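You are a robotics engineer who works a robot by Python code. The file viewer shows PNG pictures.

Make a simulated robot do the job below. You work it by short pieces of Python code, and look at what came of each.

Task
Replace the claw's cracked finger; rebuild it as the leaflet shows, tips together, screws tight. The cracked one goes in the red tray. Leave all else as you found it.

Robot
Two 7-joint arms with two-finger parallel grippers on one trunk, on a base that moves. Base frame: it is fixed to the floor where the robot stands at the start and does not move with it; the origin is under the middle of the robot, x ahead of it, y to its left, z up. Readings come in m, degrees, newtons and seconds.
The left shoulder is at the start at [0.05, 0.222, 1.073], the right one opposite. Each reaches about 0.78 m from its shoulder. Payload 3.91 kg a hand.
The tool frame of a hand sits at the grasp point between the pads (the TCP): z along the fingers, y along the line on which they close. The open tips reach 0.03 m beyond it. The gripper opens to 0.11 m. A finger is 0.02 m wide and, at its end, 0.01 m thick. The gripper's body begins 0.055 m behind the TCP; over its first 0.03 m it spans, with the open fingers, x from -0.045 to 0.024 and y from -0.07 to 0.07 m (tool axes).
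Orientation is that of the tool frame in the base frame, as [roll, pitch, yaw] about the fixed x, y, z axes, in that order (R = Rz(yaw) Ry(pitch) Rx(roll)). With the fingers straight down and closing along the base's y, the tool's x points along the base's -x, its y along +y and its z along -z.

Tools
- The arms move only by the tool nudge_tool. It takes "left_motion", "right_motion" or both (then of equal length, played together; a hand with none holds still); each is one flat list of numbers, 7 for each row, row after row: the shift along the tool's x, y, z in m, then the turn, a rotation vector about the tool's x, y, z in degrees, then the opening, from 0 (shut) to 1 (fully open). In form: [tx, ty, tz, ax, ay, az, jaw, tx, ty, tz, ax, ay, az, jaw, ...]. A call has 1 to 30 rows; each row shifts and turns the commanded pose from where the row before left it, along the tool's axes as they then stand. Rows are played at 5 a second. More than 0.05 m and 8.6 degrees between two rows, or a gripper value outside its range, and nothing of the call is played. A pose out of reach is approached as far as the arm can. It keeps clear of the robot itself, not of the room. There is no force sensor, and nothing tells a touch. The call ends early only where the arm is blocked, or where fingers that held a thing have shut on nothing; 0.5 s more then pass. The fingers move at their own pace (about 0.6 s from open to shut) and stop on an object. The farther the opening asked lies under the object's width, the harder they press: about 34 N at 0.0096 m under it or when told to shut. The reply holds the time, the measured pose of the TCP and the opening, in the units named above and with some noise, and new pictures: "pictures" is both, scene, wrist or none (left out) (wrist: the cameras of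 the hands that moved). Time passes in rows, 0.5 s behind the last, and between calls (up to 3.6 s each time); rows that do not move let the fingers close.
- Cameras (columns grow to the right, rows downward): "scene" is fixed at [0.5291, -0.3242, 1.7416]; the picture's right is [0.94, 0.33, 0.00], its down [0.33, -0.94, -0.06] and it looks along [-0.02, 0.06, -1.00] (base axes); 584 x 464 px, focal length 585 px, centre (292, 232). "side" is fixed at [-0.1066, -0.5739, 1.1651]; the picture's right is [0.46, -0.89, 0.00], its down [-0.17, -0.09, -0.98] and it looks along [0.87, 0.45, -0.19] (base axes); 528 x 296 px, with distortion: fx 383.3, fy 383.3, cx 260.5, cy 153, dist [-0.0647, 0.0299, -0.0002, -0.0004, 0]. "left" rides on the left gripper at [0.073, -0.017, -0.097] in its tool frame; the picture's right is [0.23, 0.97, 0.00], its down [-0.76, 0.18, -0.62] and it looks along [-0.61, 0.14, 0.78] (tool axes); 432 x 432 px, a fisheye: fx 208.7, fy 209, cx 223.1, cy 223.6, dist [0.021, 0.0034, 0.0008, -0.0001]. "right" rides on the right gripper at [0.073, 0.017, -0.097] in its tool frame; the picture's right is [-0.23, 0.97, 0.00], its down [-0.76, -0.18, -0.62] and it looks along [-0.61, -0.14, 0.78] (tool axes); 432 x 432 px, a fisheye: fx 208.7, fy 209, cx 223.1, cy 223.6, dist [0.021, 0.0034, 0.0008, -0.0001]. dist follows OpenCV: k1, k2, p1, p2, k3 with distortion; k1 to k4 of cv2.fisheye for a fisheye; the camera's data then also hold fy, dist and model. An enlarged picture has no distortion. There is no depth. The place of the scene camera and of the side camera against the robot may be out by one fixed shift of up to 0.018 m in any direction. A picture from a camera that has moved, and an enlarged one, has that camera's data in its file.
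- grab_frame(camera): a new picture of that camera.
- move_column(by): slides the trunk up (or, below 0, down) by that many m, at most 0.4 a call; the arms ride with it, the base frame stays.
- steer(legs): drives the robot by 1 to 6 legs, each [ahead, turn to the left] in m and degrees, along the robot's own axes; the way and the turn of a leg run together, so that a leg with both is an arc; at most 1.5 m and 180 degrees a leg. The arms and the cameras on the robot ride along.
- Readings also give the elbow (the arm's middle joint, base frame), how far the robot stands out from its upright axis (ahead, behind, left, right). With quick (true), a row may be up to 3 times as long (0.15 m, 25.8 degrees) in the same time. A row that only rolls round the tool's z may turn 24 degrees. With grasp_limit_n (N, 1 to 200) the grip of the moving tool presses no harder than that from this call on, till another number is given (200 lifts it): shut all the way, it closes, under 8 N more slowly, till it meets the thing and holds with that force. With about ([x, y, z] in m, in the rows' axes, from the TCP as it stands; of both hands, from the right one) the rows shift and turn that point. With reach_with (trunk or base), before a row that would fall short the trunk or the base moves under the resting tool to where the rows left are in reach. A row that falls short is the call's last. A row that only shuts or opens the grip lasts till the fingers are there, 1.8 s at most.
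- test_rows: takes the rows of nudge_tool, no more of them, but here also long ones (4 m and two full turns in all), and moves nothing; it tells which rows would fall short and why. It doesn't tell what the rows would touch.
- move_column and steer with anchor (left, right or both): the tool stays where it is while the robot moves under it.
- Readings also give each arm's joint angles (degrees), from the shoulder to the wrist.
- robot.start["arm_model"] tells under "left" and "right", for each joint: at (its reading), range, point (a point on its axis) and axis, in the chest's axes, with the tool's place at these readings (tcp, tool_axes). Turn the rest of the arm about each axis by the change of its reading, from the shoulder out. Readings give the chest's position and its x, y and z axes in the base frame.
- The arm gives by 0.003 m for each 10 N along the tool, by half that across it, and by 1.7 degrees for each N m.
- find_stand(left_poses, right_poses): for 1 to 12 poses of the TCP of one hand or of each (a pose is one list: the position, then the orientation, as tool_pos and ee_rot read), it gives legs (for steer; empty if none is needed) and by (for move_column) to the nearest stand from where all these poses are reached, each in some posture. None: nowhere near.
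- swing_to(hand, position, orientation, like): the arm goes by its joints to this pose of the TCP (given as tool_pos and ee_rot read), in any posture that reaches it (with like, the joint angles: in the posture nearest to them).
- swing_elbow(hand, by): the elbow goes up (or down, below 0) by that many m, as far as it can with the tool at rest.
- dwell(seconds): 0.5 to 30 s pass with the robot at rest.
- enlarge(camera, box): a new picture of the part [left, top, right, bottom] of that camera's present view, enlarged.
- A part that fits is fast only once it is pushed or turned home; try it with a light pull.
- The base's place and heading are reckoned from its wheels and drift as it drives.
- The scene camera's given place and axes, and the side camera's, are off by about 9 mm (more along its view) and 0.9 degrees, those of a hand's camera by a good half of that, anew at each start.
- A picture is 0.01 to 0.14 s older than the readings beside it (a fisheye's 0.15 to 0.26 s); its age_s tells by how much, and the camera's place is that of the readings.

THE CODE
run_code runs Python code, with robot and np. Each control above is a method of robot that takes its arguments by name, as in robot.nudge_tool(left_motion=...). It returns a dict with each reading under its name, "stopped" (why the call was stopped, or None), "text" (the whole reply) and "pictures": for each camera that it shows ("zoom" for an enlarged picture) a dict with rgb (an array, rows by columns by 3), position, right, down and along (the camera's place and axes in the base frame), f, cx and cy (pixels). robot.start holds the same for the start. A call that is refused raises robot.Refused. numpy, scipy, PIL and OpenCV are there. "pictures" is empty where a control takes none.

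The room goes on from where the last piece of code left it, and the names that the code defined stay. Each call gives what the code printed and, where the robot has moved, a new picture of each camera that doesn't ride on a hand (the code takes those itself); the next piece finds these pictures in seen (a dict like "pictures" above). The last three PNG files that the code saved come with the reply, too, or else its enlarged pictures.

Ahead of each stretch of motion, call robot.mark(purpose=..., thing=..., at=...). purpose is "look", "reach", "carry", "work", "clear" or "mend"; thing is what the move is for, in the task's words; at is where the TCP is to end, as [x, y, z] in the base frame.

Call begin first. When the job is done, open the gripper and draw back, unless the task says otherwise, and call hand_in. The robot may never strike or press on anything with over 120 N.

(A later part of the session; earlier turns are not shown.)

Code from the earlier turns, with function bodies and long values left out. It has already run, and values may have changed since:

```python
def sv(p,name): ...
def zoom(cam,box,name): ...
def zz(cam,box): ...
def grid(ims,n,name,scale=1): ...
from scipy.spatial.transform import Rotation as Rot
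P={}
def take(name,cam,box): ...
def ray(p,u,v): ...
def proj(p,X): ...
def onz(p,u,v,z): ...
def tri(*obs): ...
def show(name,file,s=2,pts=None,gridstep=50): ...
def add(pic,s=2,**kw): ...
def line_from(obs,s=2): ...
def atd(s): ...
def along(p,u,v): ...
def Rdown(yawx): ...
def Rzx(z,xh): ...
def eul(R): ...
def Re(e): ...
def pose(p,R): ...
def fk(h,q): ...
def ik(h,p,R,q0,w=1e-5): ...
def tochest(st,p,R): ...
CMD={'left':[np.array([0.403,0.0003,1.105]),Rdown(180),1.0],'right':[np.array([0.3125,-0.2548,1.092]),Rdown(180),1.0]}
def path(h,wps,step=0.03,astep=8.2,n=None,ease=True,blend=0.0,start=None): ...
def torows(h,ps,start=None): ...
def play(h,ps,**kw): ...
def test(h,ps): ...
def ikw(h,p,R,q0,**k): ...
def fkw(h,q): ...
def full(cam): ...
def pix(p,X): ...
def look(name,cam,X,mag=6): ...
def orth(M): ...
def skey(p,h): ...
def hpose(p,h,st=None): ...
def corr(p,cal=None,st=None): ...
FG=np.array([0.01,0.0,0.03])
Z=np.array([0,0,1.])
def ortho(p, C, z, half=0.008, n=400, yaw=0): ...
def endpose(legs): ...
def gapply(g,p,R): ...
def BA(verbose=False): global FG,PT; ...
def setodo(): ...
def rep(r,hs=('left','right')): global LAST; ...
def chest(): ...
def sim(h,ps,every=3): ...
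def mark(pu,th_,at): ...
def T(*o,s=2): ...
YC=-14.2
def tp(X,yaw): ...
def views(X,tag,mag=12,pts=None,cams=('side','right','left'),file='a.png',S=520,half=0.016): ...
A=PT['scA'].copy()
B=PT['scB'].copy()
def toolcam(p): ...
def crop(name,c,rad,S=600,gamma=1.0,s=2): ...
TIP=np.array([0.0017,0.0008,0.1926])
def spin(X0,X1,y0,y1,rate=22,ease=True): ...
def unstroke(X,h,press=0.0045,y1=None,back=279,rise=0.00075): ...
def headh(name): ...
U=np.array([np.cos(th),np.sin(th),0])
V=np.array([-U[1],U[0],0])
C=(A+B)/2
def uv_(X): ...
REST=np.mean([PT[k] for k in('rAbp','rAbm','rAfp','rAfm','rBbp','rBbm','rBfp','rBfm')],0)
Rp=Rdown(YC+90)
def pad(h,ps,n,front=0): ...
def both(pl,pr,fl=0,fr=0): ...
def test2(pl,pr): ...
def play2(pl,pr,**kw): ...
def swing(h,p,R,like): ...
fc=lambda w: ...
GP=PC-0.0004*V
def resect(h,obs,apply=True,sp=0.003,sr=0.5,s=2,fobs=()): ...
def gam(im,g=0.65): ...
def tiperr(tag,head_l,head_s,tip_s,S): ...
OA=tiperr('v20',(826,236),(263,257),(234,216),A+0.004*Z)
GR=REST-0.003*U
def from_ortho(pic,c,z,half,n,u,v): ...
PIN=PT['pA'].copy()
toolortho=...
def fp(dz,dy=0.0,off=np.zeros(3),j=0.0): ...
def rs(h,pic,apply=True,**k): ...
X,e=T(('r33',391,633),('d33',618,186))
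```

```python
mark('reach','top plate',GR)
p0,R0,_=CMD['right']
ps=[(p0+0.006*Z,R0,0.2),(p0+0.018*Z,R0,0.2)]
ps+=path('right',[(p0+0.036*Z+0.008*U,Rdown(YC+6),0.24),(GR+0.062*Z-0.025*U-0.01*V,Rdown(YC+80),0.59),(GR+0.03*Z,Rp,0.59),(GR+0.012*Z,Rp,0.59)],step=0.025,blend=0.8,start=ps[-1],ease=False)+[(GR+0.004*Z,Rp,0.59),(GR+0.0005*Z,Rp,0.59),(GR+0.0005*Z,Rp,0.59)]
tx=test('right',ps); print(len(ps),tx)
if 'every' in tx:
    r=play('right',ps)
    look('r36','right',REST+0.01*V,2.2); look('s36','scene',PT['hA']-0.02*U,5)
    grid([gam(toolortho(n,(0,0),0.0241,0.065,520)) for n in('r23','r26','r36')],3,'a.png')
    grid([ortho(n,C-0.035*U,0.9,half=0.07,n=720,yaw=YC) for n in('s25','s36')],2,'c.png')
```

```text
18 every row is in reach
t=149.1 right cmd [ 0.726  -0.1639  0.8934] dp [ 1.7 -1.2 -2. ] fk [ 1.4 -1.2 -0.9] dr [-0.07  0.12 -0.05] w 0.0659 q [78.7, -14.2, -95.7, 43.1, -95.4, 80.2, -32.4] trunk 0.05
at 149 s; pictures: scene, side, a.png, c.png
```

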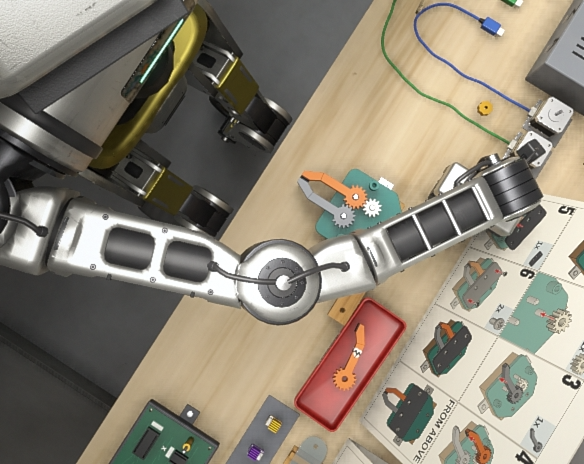

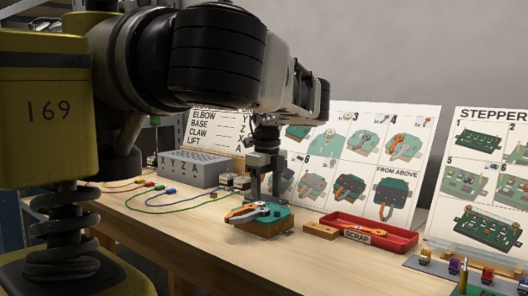

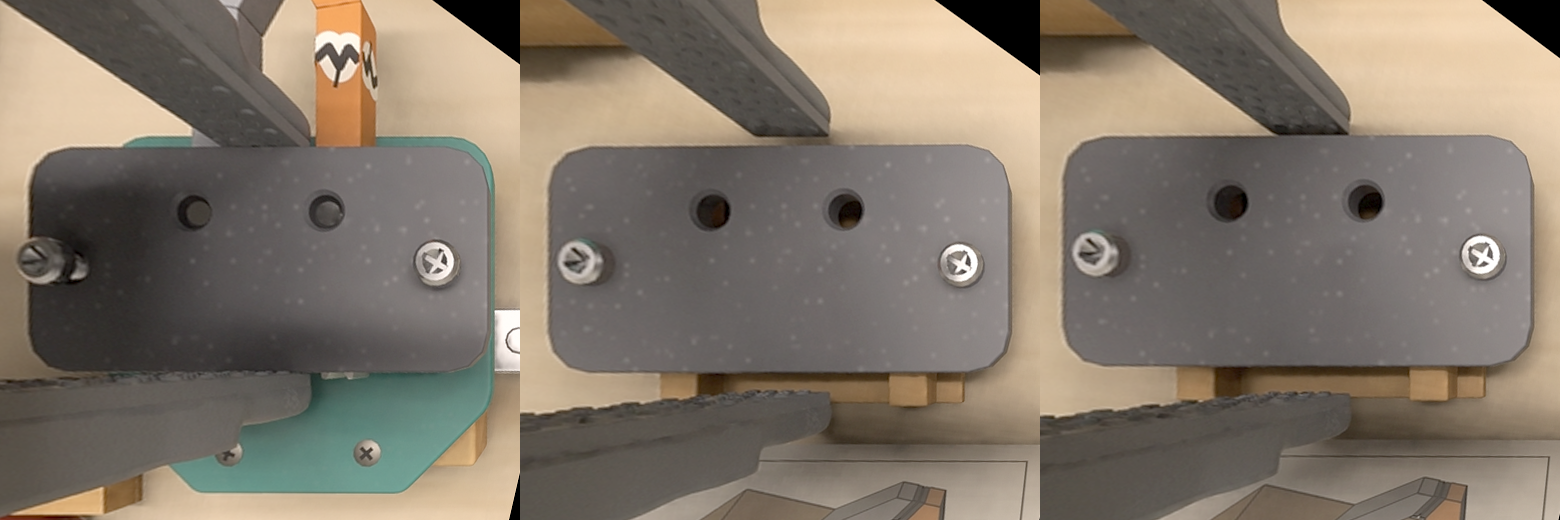

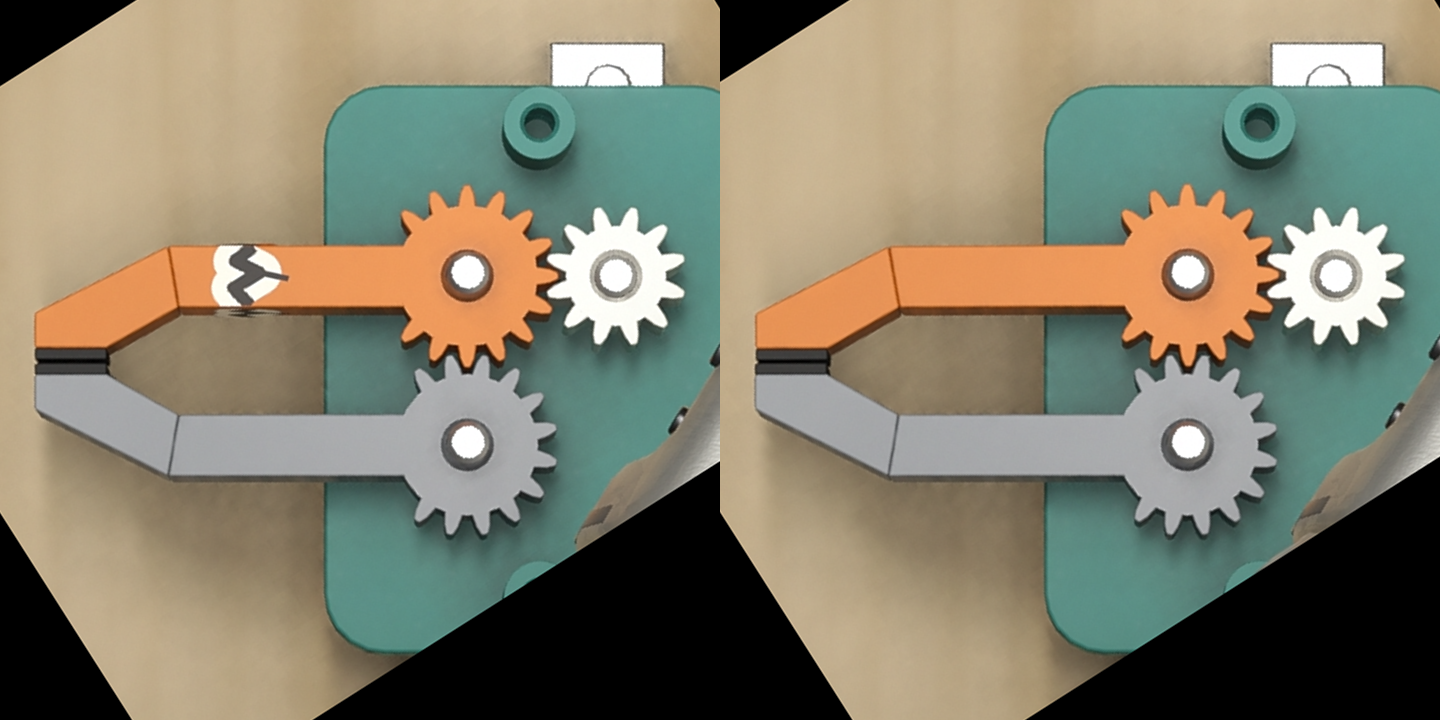

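```python
CMD['right'][0]=CMD['right'][0]+0.0017*U-0.0018*Z
G2=GR+0.001*Z-0.0003*U
r=play('right',[(G2,Rp,0.59),(G2,Rp,0.0)],grasp_limit_n=30)
mark('carry','top plate',GP)
up=GR.copy(); up[2]=0.953
ps=path('right',[(up,Rp,0.0),(GP+0.027*Z,Rp,0.0),(GP+0.014*Z,Rp,0.0)],step=0.02,blend=1.0)+[(GP+0.010*Z,Rp,0.0)]*2
tx=test('right',ps); print(len(ps),tx,[uv_(p[0]) for p in ps])
if 'every' in tx:
    r=play('right',ps)
    look('r37','right',C+0.01*V+0.01*Z,2.0); look('d37','side',C+0.005*Z,6)
    show(corr('r37'),'a.png',2,[PT[k] for k in('wA','wB','oeo','oei','oto')]+[PT['hA']+.01*Z,PT['hB']+.01*Z]); show(corr('d37'),'b.png',2,[PT['hB']+.01*Z,B+.01*Z])
    grid([gam(toolortho(n,(0,0),0.0241,0.065,780)) for n in('r23','r37')],2,'c.png')
```

```text
t=150.1 right cmd [ 0.7257 -0.1639  0.8939] dp [-1.2 -0.3 -0.6] fk [-0.2 -1.4  1.7] dr [-0.1   0.02  0.05] w 0.0553 q [79.1, -13.5, -95.7, 44.8, -95.4, 80.4, -31.5] trunk 0.05 
15 every row is in reach [array([122.3,  89.6, 904.3]), array([122.4,  89.6, 923.1]), array([121.3,  88.7, 940.5]), array([114.3,  83.6, 951. ]), array([101. ,  74. , 954.1]), array([ 85.8,  63. , 954.9]), array([ 70.5,  52. , 955.7]), array([ 55.3,  41. , 956.5]), array([ 40. ,  30. , 957.3]), array([ 24.8,  19. , 958.1]), array([ 10.1,   8.4, 958.2]), array([ -1.5,  -0. , 954.3]), array([ -2.1,  -0.4, 946.5]), array([ -2.1,  -0.4, 942.5]), array([ -2.1,  -0.4, 942.5])]
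t=153.2 right cmd [ 0.5832 -0.2206  0.9425] dp [-0.2 -0.5  0.3] fk [ 0.4 -1.4  1.8] dr [-0.1   0.02  0.05] w 0.0553 q [84.7, 14.4, -95.2, 102.5, -96.5, 84.9, -2.0] trunk 0.05
at 153 s; pictures: scene, side, a.png, b.png, c.png
```

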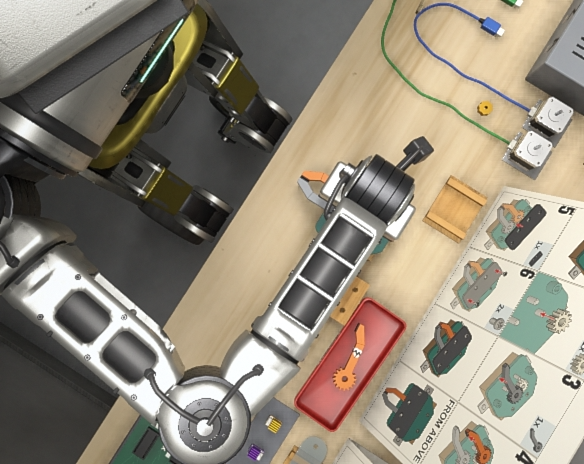

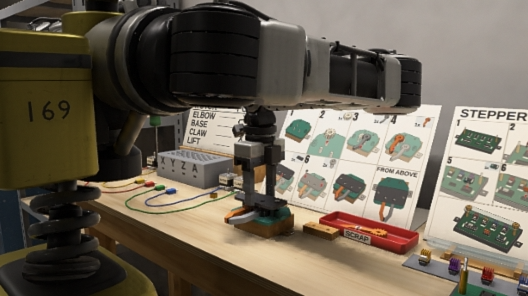

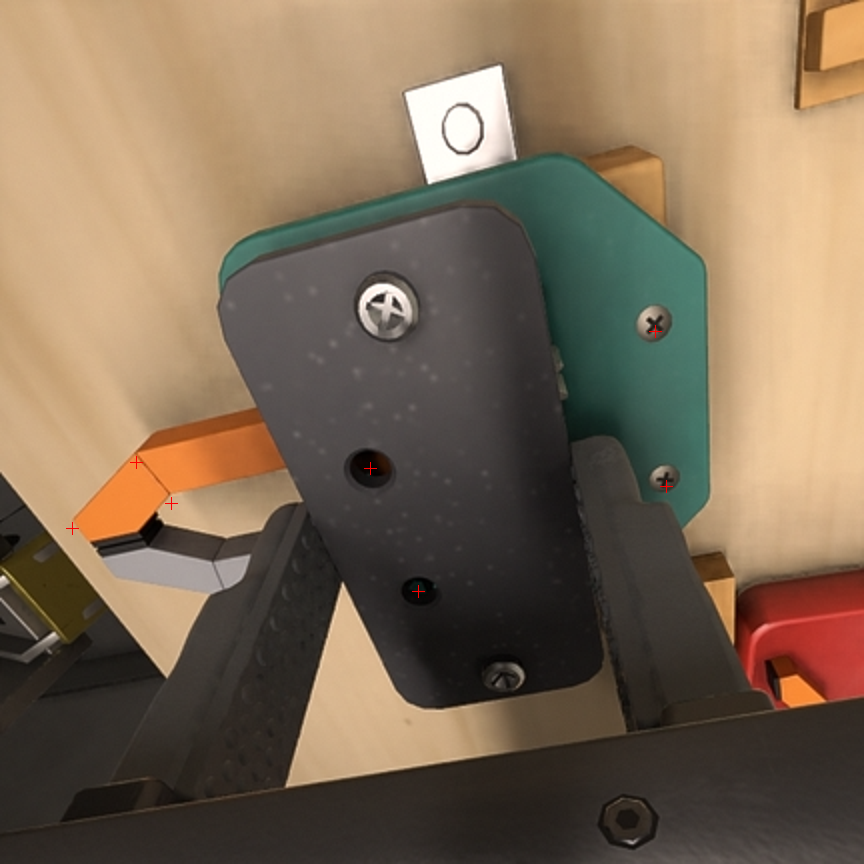

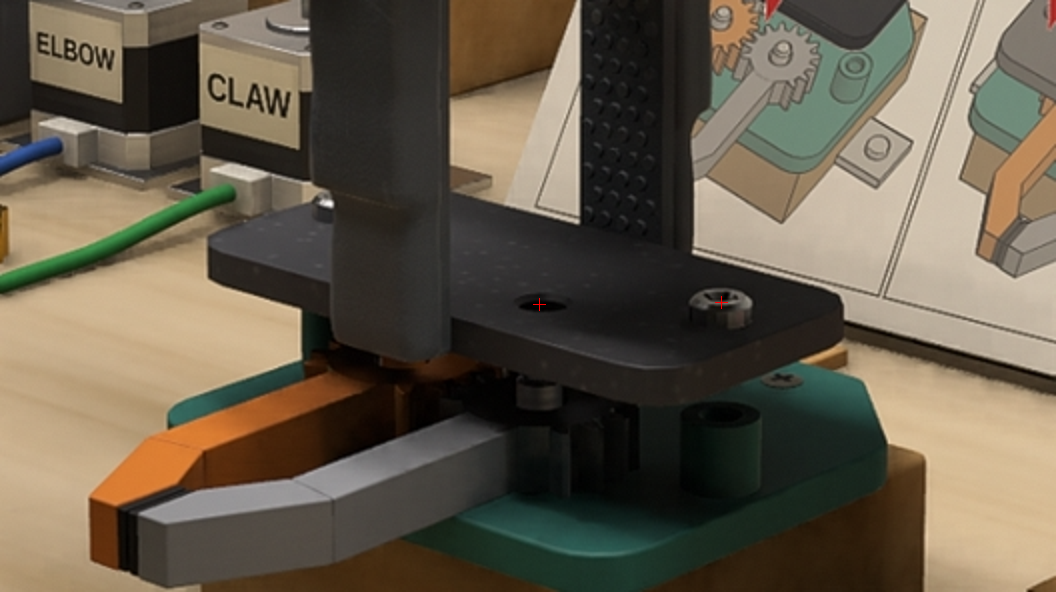

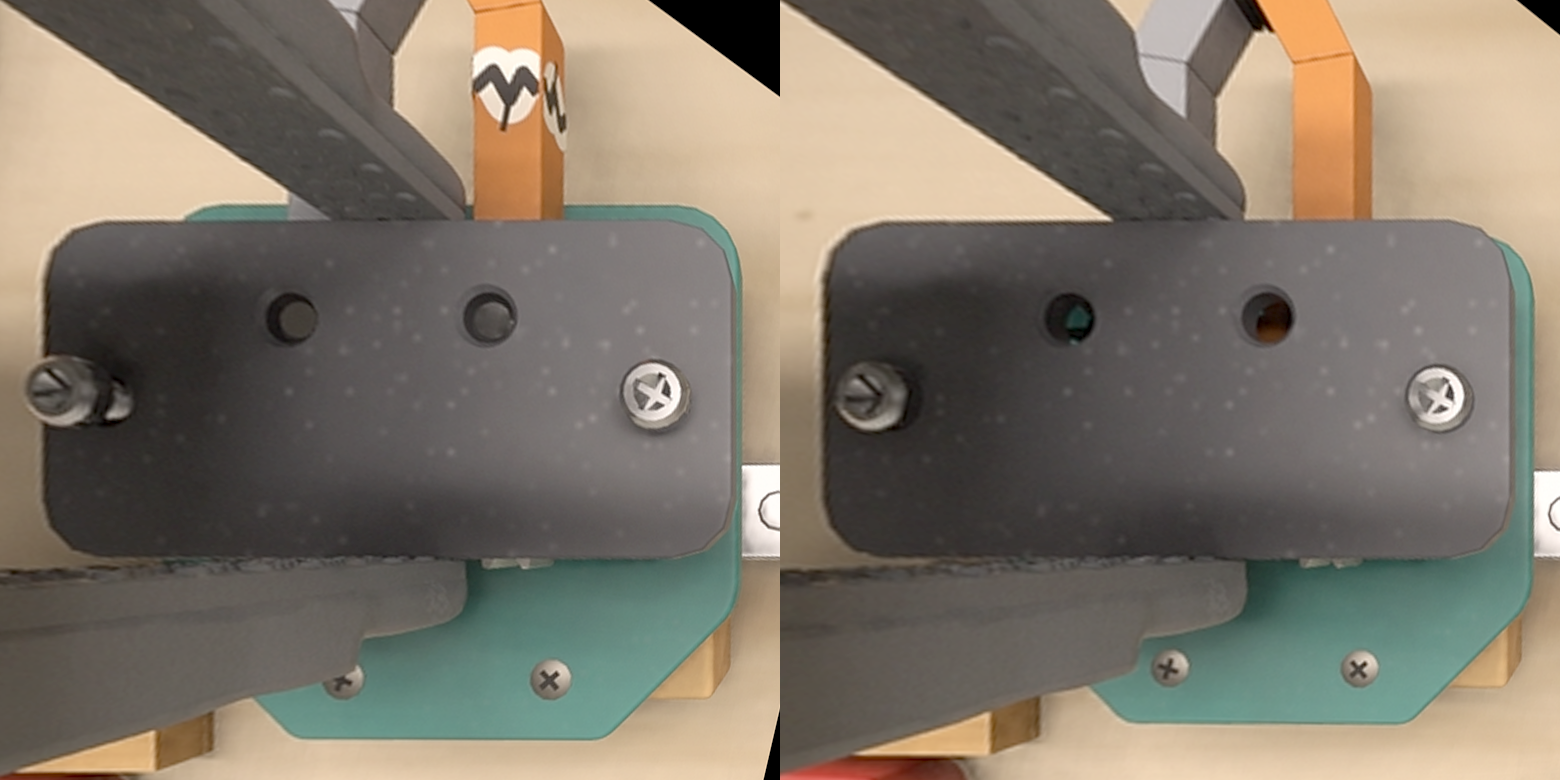

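```python
rs('right','r37',wA=(654,324),wB=(665,479),oeo=(137,454),oei=(171,496),oto=(73,521))
X,e=T(('r37',420,592),('d37',543,303)); print('hB',uv_(X),uv_(PT['hB']),e)
X2=onz(corr('r37'),370/2,470/2,X[2]); print('hA',uv_(X2),uv_(PT['hA']))
X3,e=T(('r37',503,677),('d37',721,296)); print('scB',uv_(X3),e); print('scA',uv_(onz(corr('r37'),386/2,311/2,X3[2])))
for n,uv in dict(l=(209,237),r=(843,303)).items(): print(n,uv)
```

```text
right off [-0.4537 -0.8693  1.4009] [0.0045 0.0048 0.0012] rms 0.2814171628946204
hB [-14.5 -18.3 919.2] [-14.2 -16.5 908.4] [0.37, 0.37]
hA [-14.7  14.5 919.2] [-14.2  16.3 908.4]
scB [ -0.8 -47.  923.4] [0.27, 0.27]
scA [ -0.5  44.  923.4]
l (209, 237)
r (843, 303)
at 153 s; pictures: none, as the robot has not moved
```

```python
G3=GP+0.0005*V+0.0001*U
r=play('right',[(G3+z*Z,Rp,0.0) for z in(0.009,0.007,0.005,0.003,0.0012,0.0)])
look('r38','right',C+0.01*V,2.2); look('d38','side',C+0.005*Z,6)
grid([gam(P['r23']['rgb']),gam(P['r38']['rgb'])],2,'a.png',1.7); grid([gam(P['d23']['rgb']),gam(P['d38']['rgb'])],1,'b.png',2)
```

```text
t=154.6 right cmd [ 0.5834 -0.2202  0.9325] dp [-0.8 -0.3  0.7] fk [ 0.7 -0.6  1.8] dr [-0.19  0.05  0.15] w 0.0553 q [83.7, 14.0, -96.0, 101.8, -97.6, 84.1, -2.2] trunk 0.05
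at 155 s; pictures: scene, side, a.png, b.png
```

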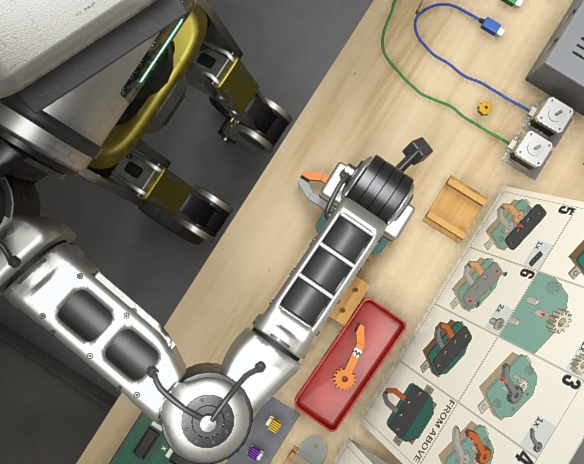

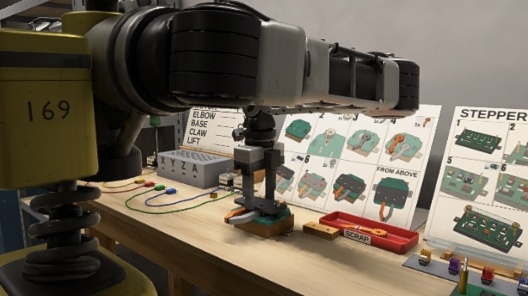

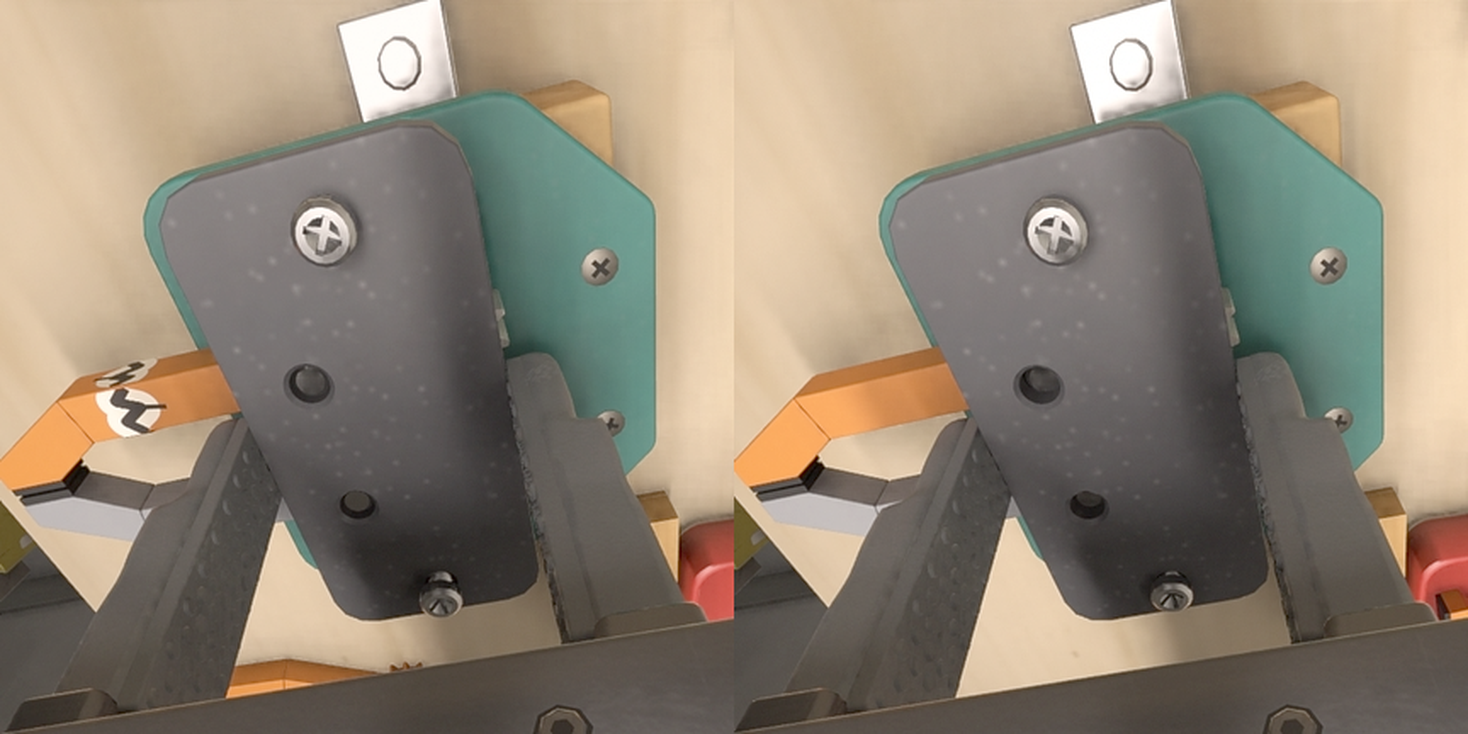

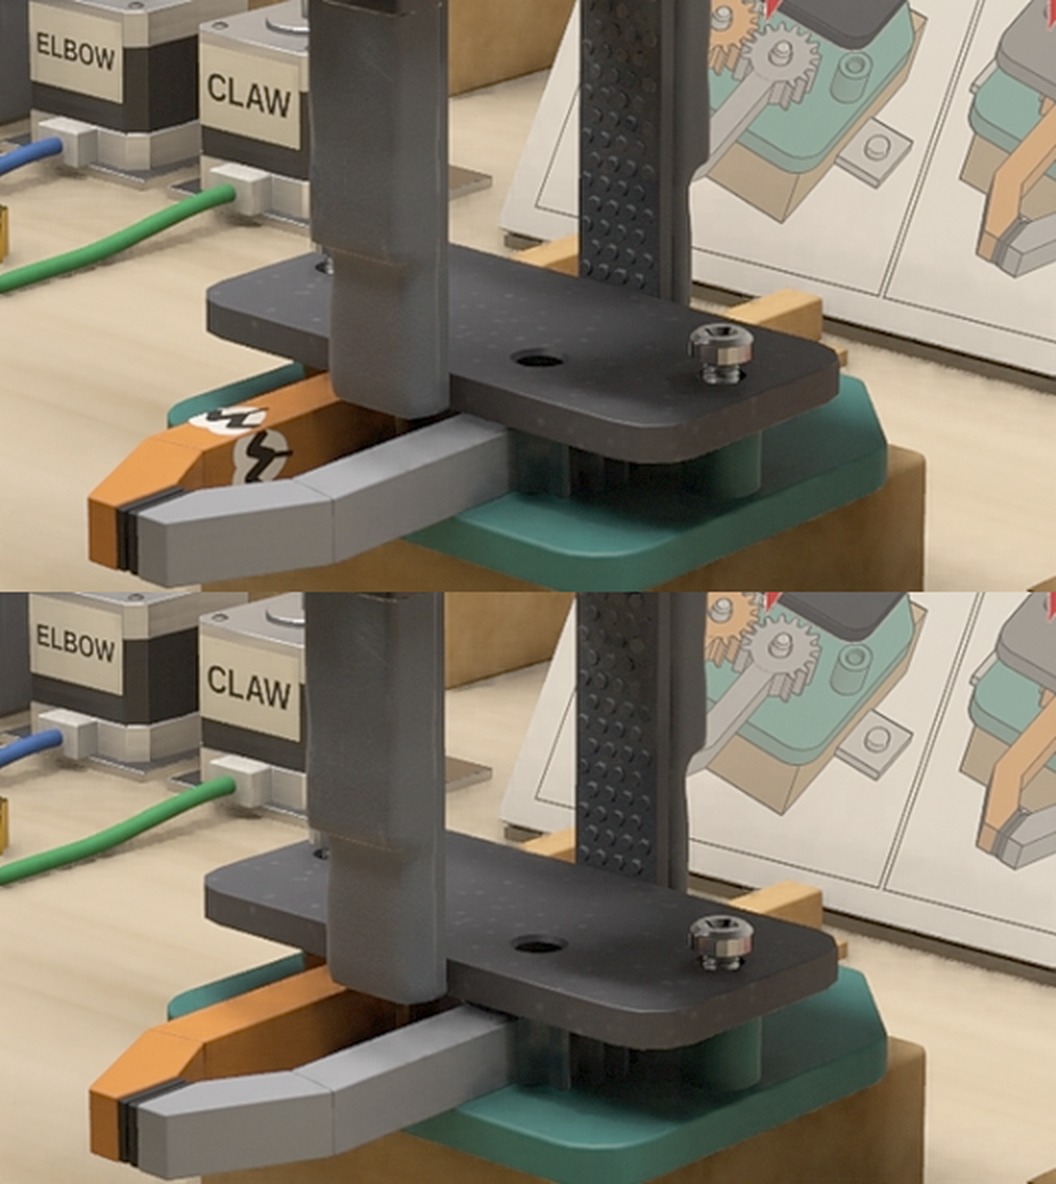

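```python
mark('work','top plate',G3-0.002*Z)
r=play('right',[(G3-0.0021*Z,Rp,0.0),(G3-0.0021*Z,Rp,0.0),(G3-0.0008*Z,Rp,0.6)])
look('d39','side',C+0.005*Z,6); look('r39a','right',A+0.004*Z,8); look('r39b','right',B+0.004*Z,10)
grid([ortho('r39a',A,A[2]+0.004,yaw=YC,n=500),gam(ortho('r39b',B,B[2]+0.004,yaw=YC,n=500))],2,'a.png'); grid([gam(P['d22']['rgb']),gam(P['d39']['rgb'])],1,'b.png',2)
```

```text
t=155.8 right cmd [ 0.5834 -0.2202  0.9317] dp [0.4 1.7 0.4] fk [0.4 1.1 1.5] dr [-0.15  0.24  0.15] w 0.0667 q [83.6, 13.7, -96.1, 101.6, -97.6, 84.0, -2.3] trunk 0.05
at 156 s; pictures: scene, side, a.png, b.png
```

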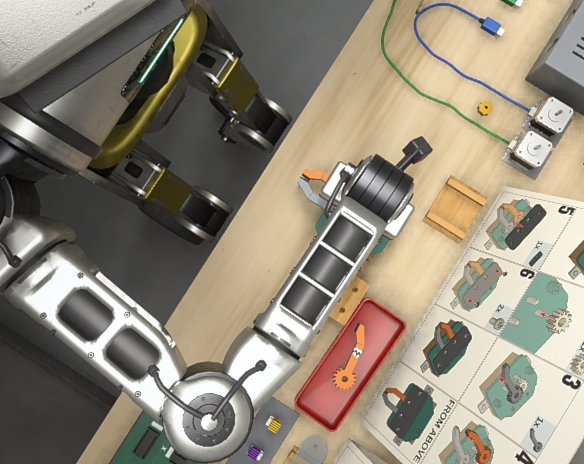

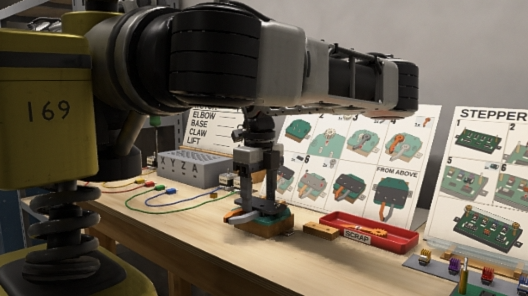

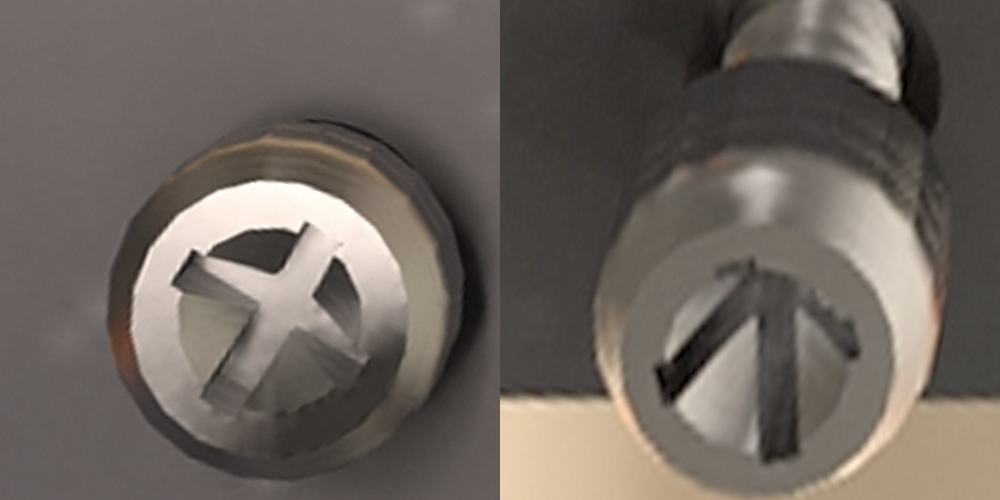

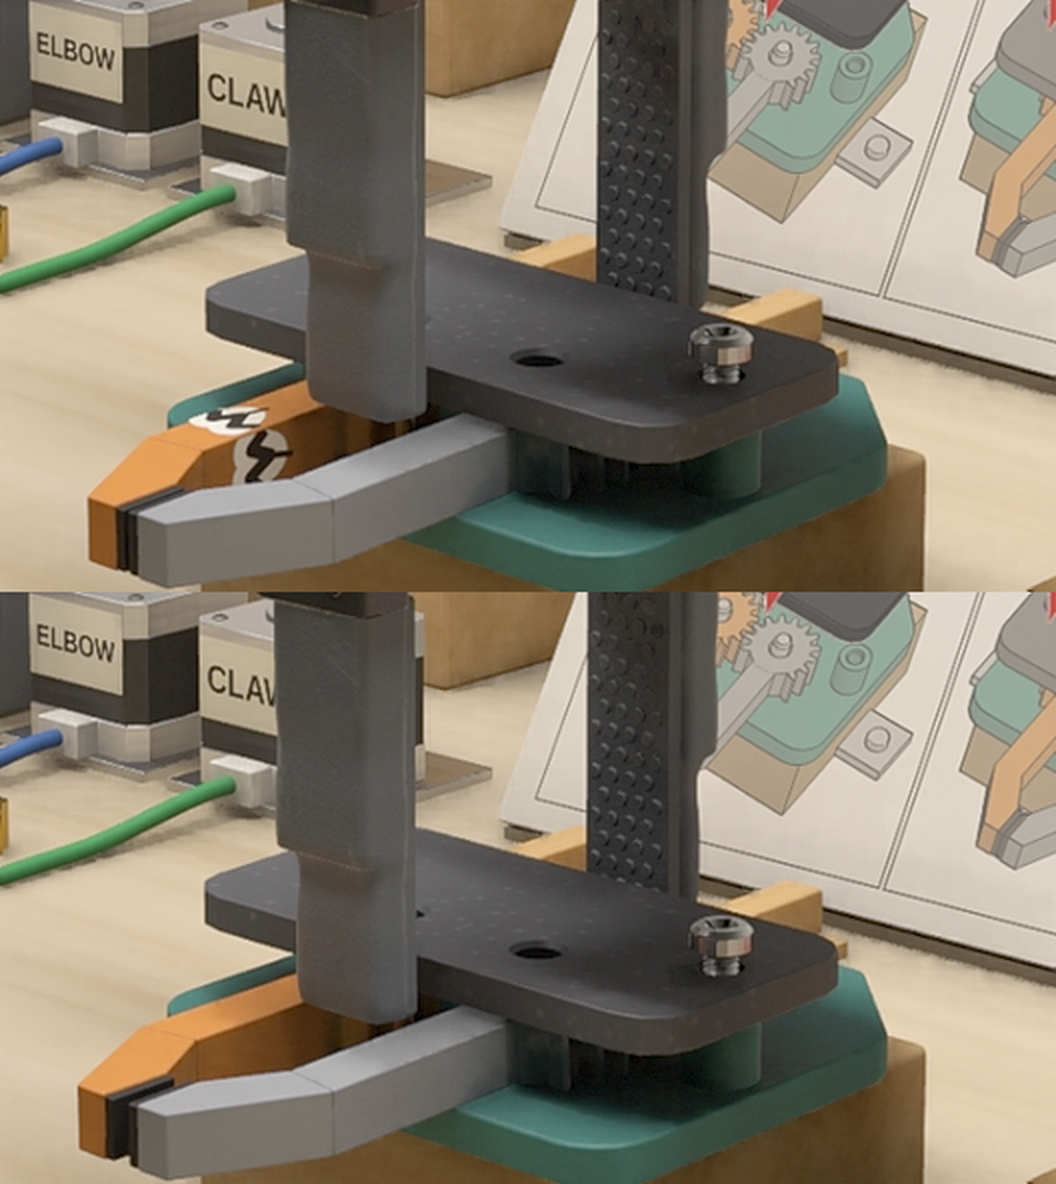

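```python
GC=C-0.060*U-0.0001*V; GC[2]=0.9225; Rc_=Rdown(YC+180)
mark('mend','claw tips',GC)
p0=CMD['right'][0]
ps=[(p0+0.005*Z-0.0005*V,Rp,0.6),(p0+0.016*Z-0.001*V,Rp,0.6)]
ps+=path('right',[(p0+0.028*Z-0.008*U,Rdown(YC+98),0.58),(GC+0.03*Z,Rdown(YC+177),0.53),(GC+0.013*Z,Rc_,0.53)],step=0.02,blend=0.6,start=ps[-1],ease=False)+[(GC+0.012*Z,Rc_,0.53)]
tx=test('right',ps); print(len(ps),tx)
if 'every' in tx:
    r=play('right',ps)
    look('r40','right',C-0.05*U,2.0); look('d40','side',C-0.02*U,6)
    show(corr('r40'),'a.png',2,[PT[k] for k in('hA','hB','oeo','oei','oto','geo','gei','gto')]); show(corr('d40'),'b.png',2,fc(.058))
```

```text
15 every row is in reach
t=159.0 right cmd [ 0.5271 -0.2061  0.9345] dp [-0.4  0.4 -0.9] fk [0.7 0.2 0.4] dr [ 0.05 -0.22 -0.05] w 0.0574 q [85.4, 13.9, -99.0, 113.5, -98.4, 82.5, -80.2] trunk 0.05
at 159 s; pictures: scene, side, a.png, b.png
```

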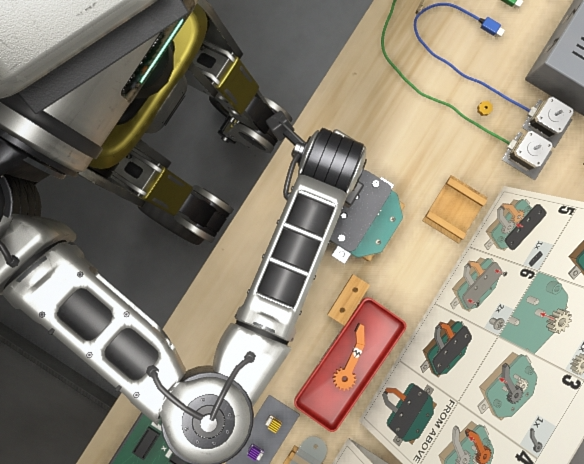

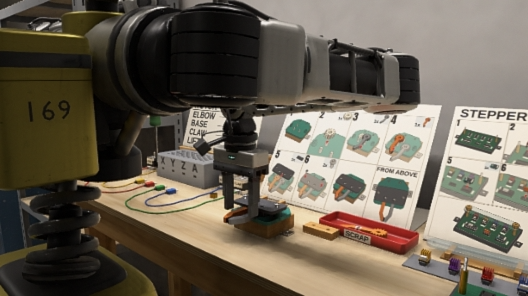

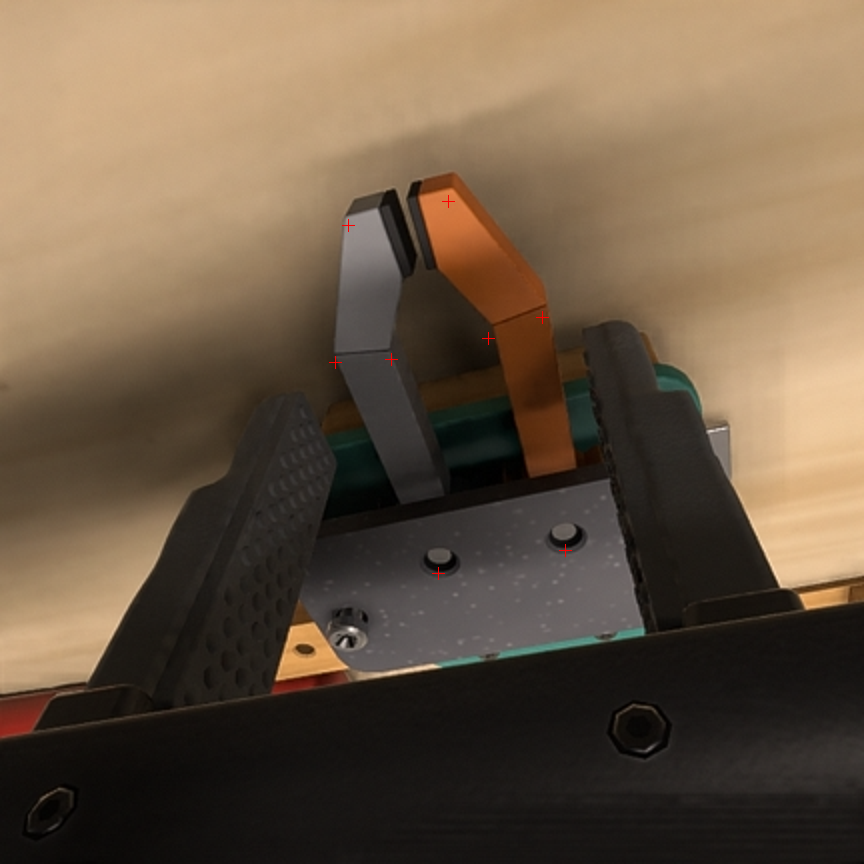

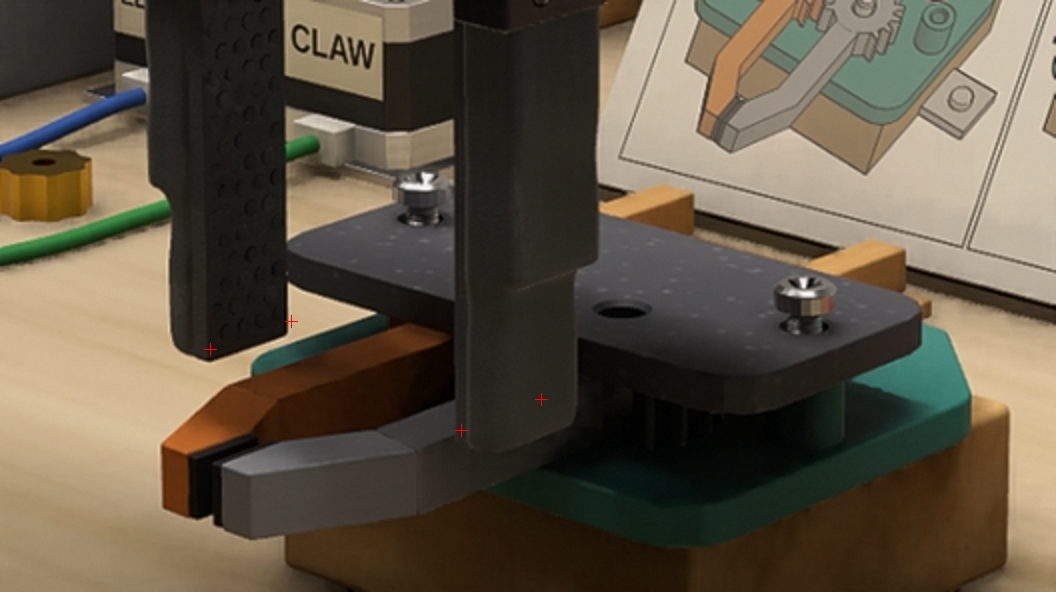

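```python
w=0.0574/2+FG[1]
resect('right',[('r40',k,*uv) for k,uv in dict(hA=(566,538),hB=(440,562),geo=(335,353),gei=(392,350),gto=(346,214),bA=(305,650)).items()],sr=0.2,fobs=[('d40',[FG[0],w,FG[2]],209,361),('d40',[-FG[0],w,FG[2]],288,333)])
print(uv_(CMD['right'][0]))
r=play('right',path('right',[(GC+0.0005*Z,Rc_,0.5)],n=2)+[(GC+0.0005*Z,Rc_,0.0)],grasp_limit_n=4)
look('r41','right',C-0.07*U,2.6); look('d41','side',C-0.02*U,6)
show(corr('r41'),'a.png',2,[PT[k] for k in('hA','hB','oeo','oei','oto','geo','gei','gto')]); show(corr('d41'),'b.png',2)
```

```text
right off [ 0.9576 -0.236  -0.4491] [-1.0335 -0.2347 -0.0064] rms 3.4111468537552687
[-59.   -0.1 934.1]
t=164.9 right cmd [ 0.5271 -0.2061  0.923 ] dp [-1.9 -0.8 -0.1] fk [-0.4 -0.6  1.6] dr [0.87 0.19 0.05] w 0.0437 q [84.1, 14.5, -99.8, 113.3, -99.5, 81.1, -80.7] trunk 0.05
at 165 s; pictures: scene, side, a.png, b.png
```

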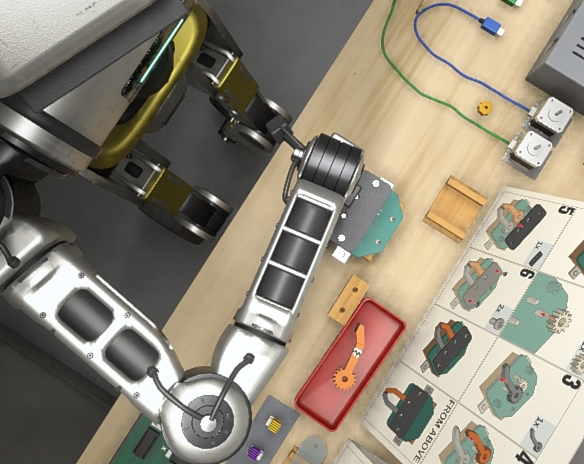

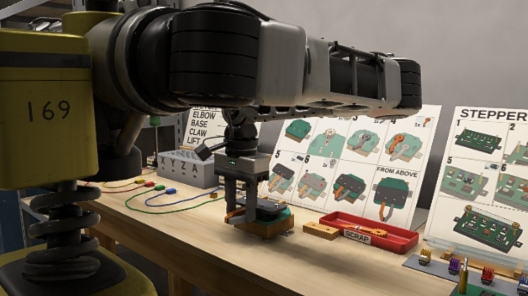

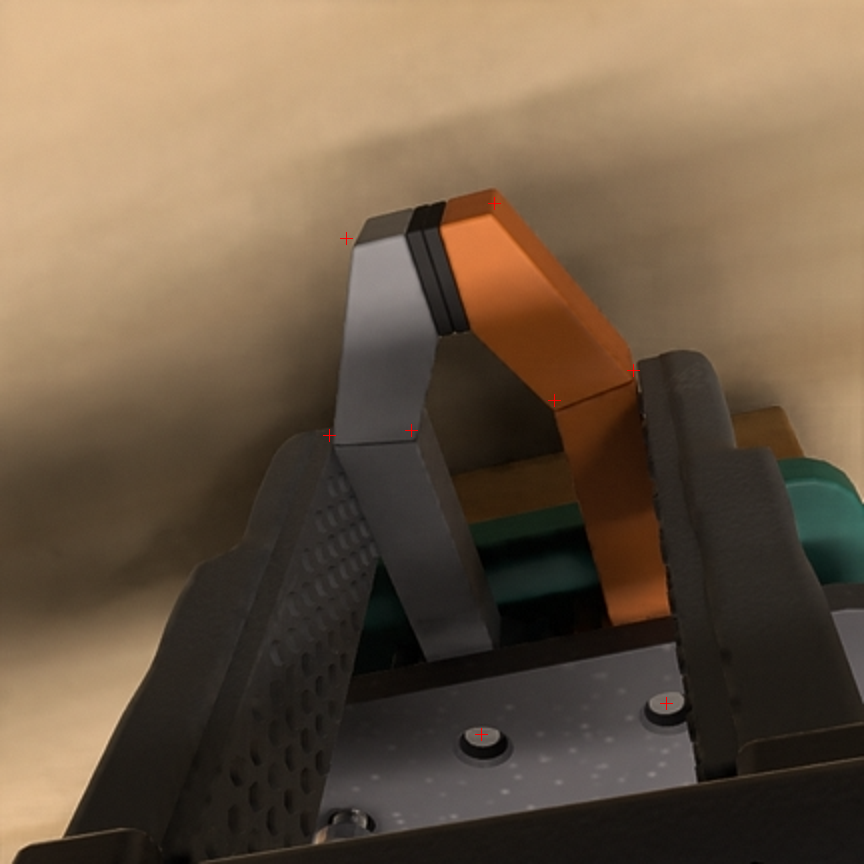

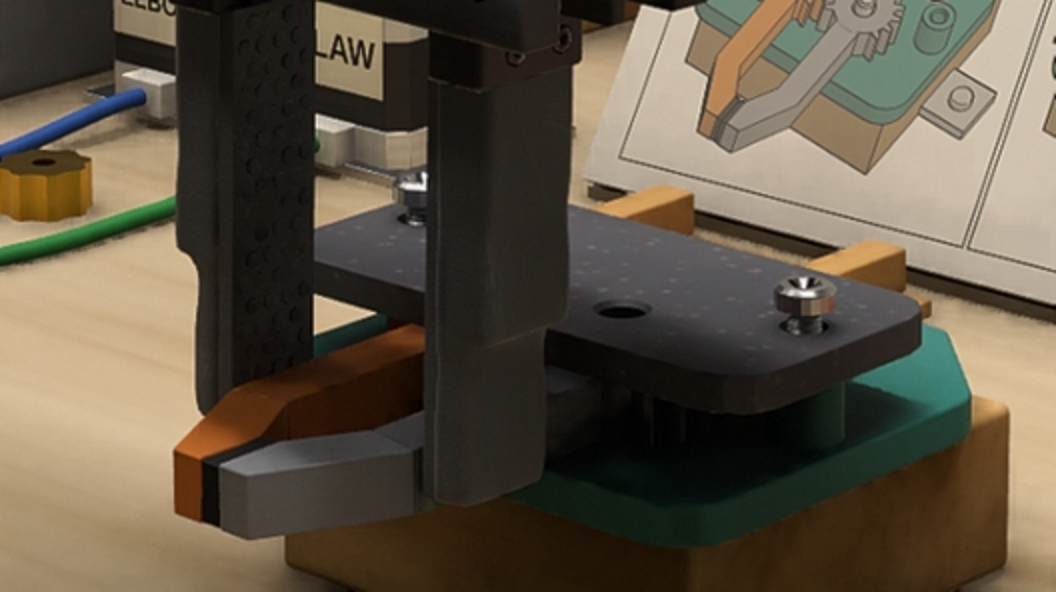

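```python
CMD['right'][1]=Rot.from_rotvec(np.radians([0.95,0.2,0])).as_matrix()@CMD['right'][1]
RREST=np.array([0.46,-0.47,1.08])
mark('clear','claw',RREST)
p0,R0,_=CMD['right']
r=play('right',[(p0,R0,0.55)],grasp_limit_n=200)
pr=[(p0+0.008*Z,R0,0.55)]; pr+=path('right',[(p0+0.05*Z,Rc_,0.6),(RREST,Rdown(YC+172),1.0)],step=0.03,blend=0.6,start=pr[-1])
OA2=OA+np.array([-0.00055,0.00014,-0.00043]); YE=YC+230.5
pl=path('left',[tp(A+OA2+0.03*Z+0.01*V,YE),tp(A+OA2+0.010*Z,YE)],step=0.03,blend=1)+[tp(A+OA2+0.0075*Z,YE)]*2
pl,pr=both(pl,pr,fl=3); tx=test2(pl,pr); print(len(pl),tx)
if 'every' in tx:
    mark('reach','first screw',tp(A,YE)[0]); r=play2(pl,pr)
    im=views(A+0.004*Z,'v42',pts=[A+0.004*Z,A+0.0075*Z],half=0.02)
    look('r42','right',C-0.02*U,4); show(corr('r42'),'b.png',2,[PT[k] for k in('hA','hB','oeo','oei','oto','geo','gei','wA','wB')])
```

```text
t=166.2 right cmd [ 0.5271 -0.2061  0.923 ] dp [-1.9 -0.8 -0.1] fk [-0.8 -0.4  1.2] dr [-0.08 -0.01  0.05] w 0.0608 q [84.0, 14.5, -99.8, 113.3, -99.5, 81.1, -80.7] trunk 0.05 
15 every row is in reach
t=169.5 left cmd [ 0.6018 -0.1758  1.1103] dp [-2.9 -1.2  1.9] fk [-2.6 -2.5  3.9] dr [-0.18  0.24  0.25] w 0.0322 q [125.8, 23.8, -108.9, 107.0, 120.8, -78.7, 125.9] trunk 0.05 
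t=169.5 right cmd [ 0.46 -0.47  1.08] dp [-2.4  2.3  0.3] fk [-2.5  1.7  2.2] dr [ 0.26  0.11 -0.05] w 0.1081 q [100.3, 72.4, -82.4, 131.9, -75.7, 100.6, -111.6] trunk 0.05
at 169 s; pictures: scene, side, a.png, b.png
```

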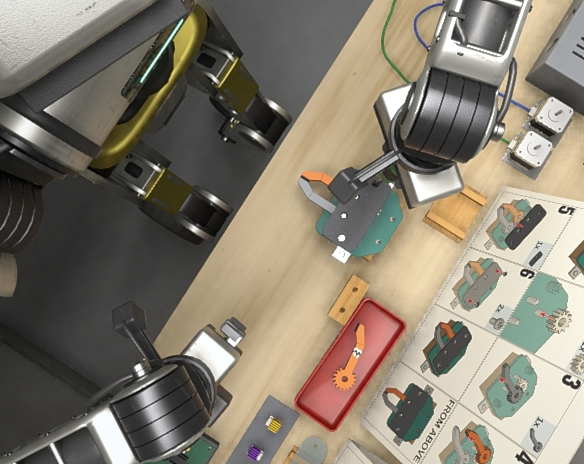

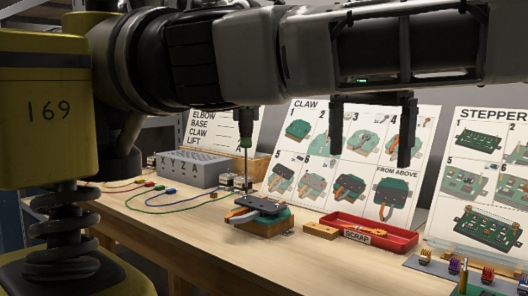

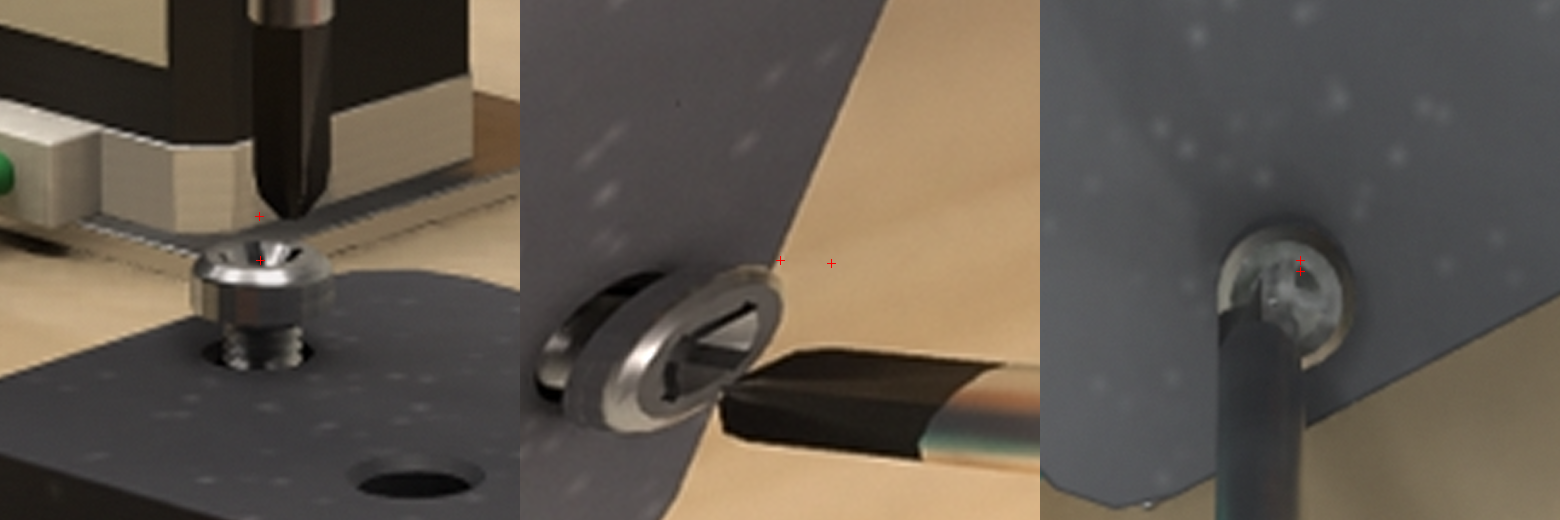

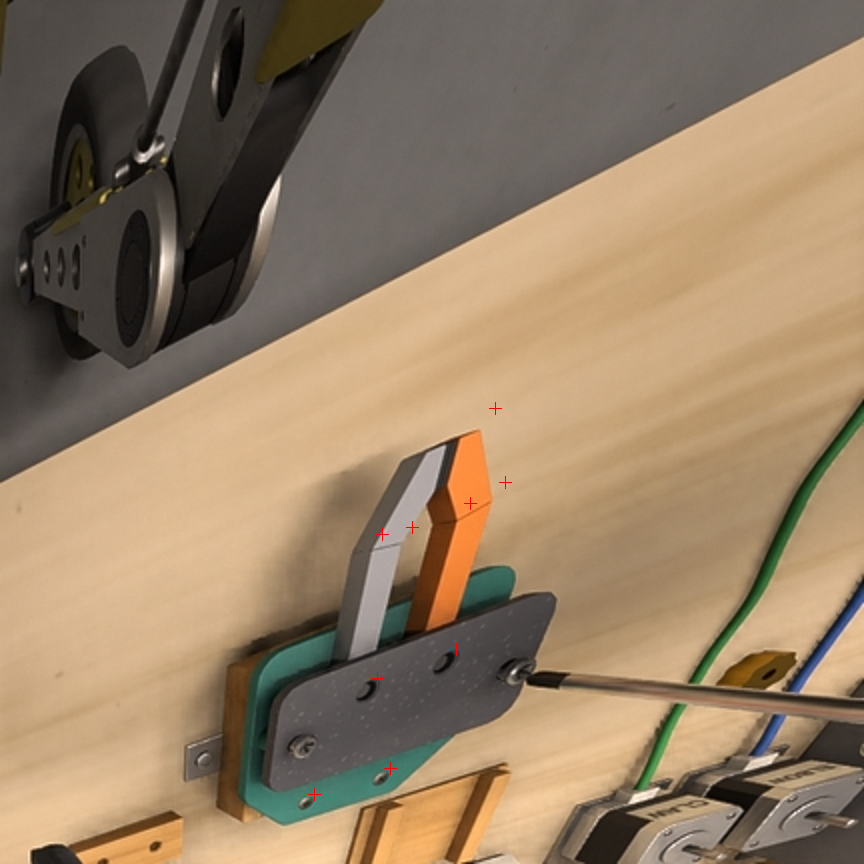

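```python
O3=tiperr('v42',(1288,299),(262,256),(294,219),A+0.004*Z); print(O3*1000,OA2*1000)
e=(OA2-O3)[:2]; M=(Rdown(YE)-Rdown(YC+74.5))[:2,:2]; print('tip offset change that explains it',np.linalg.solve(M,e)*1000)
```

```text
tip-head [ 0.5453 -2.408   3.1655] res [ 1.4415  0.524  -1.5265 -0.1554] commanded [ 3.3729 -0.0594  1.7425]
[ 2.8276  2.3487 -1.423 ] [ 3.3729 -0.0594 -1.7575]
tip offset change that explains it [ 0.7336 -1.027 ]
at 169 s; pictures: none, as the robot has not moved
```

```python
dl=np.array([0.0007,-0.0009,0]); TIP=TIP+dl; Xa=A+O3+Rdown(YE)@dl
mark('work','first screw',tp(A-0.003*Z,YE)[0])
Y0=YC-62
h=0.004
ps=[tp(Xa+(h+0.002)*Z,YE),tp(Xa+(h-0.0005)*Z,YE),tp(Xa+(h-0.0035)*Z,YE),tp(Xa+(h-0.0046)*Z,YE-3)]+spin(Xa+(h-0.0046)*Z,Xa+(h-0.0054)*Z,YE-3,Y0,rate=21)
tx=test('left',ps); print(tx)
if 'every' in tx:
    r=play('left',ps)
    look('r43','right',C-0.02*U,4); show(corr('r43'),'b.png',2,[PT[k] for k in('hA','hB','oeo','oei','oto','geo','gei','wA','wB')])
    im=views(A,'v43',pts=[A]); print(headh('v43_side'))
```

```text
every row is in reach
t=173.6 left cmd [ 0.5988 -0.1725  1.1017] dp [-3.  -1.1  4.3] fk [-1.4 -2.   6. ] dr [-0.32  0.03  0.05] w 0.0322 q [99.4, 26.5, -79.9, 108.6, 102.7, -100.4, -157.3] trunk 0.05 
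(3.38, 3.41)
at 174 s; pictures: scene, side, b.png, a.png
```

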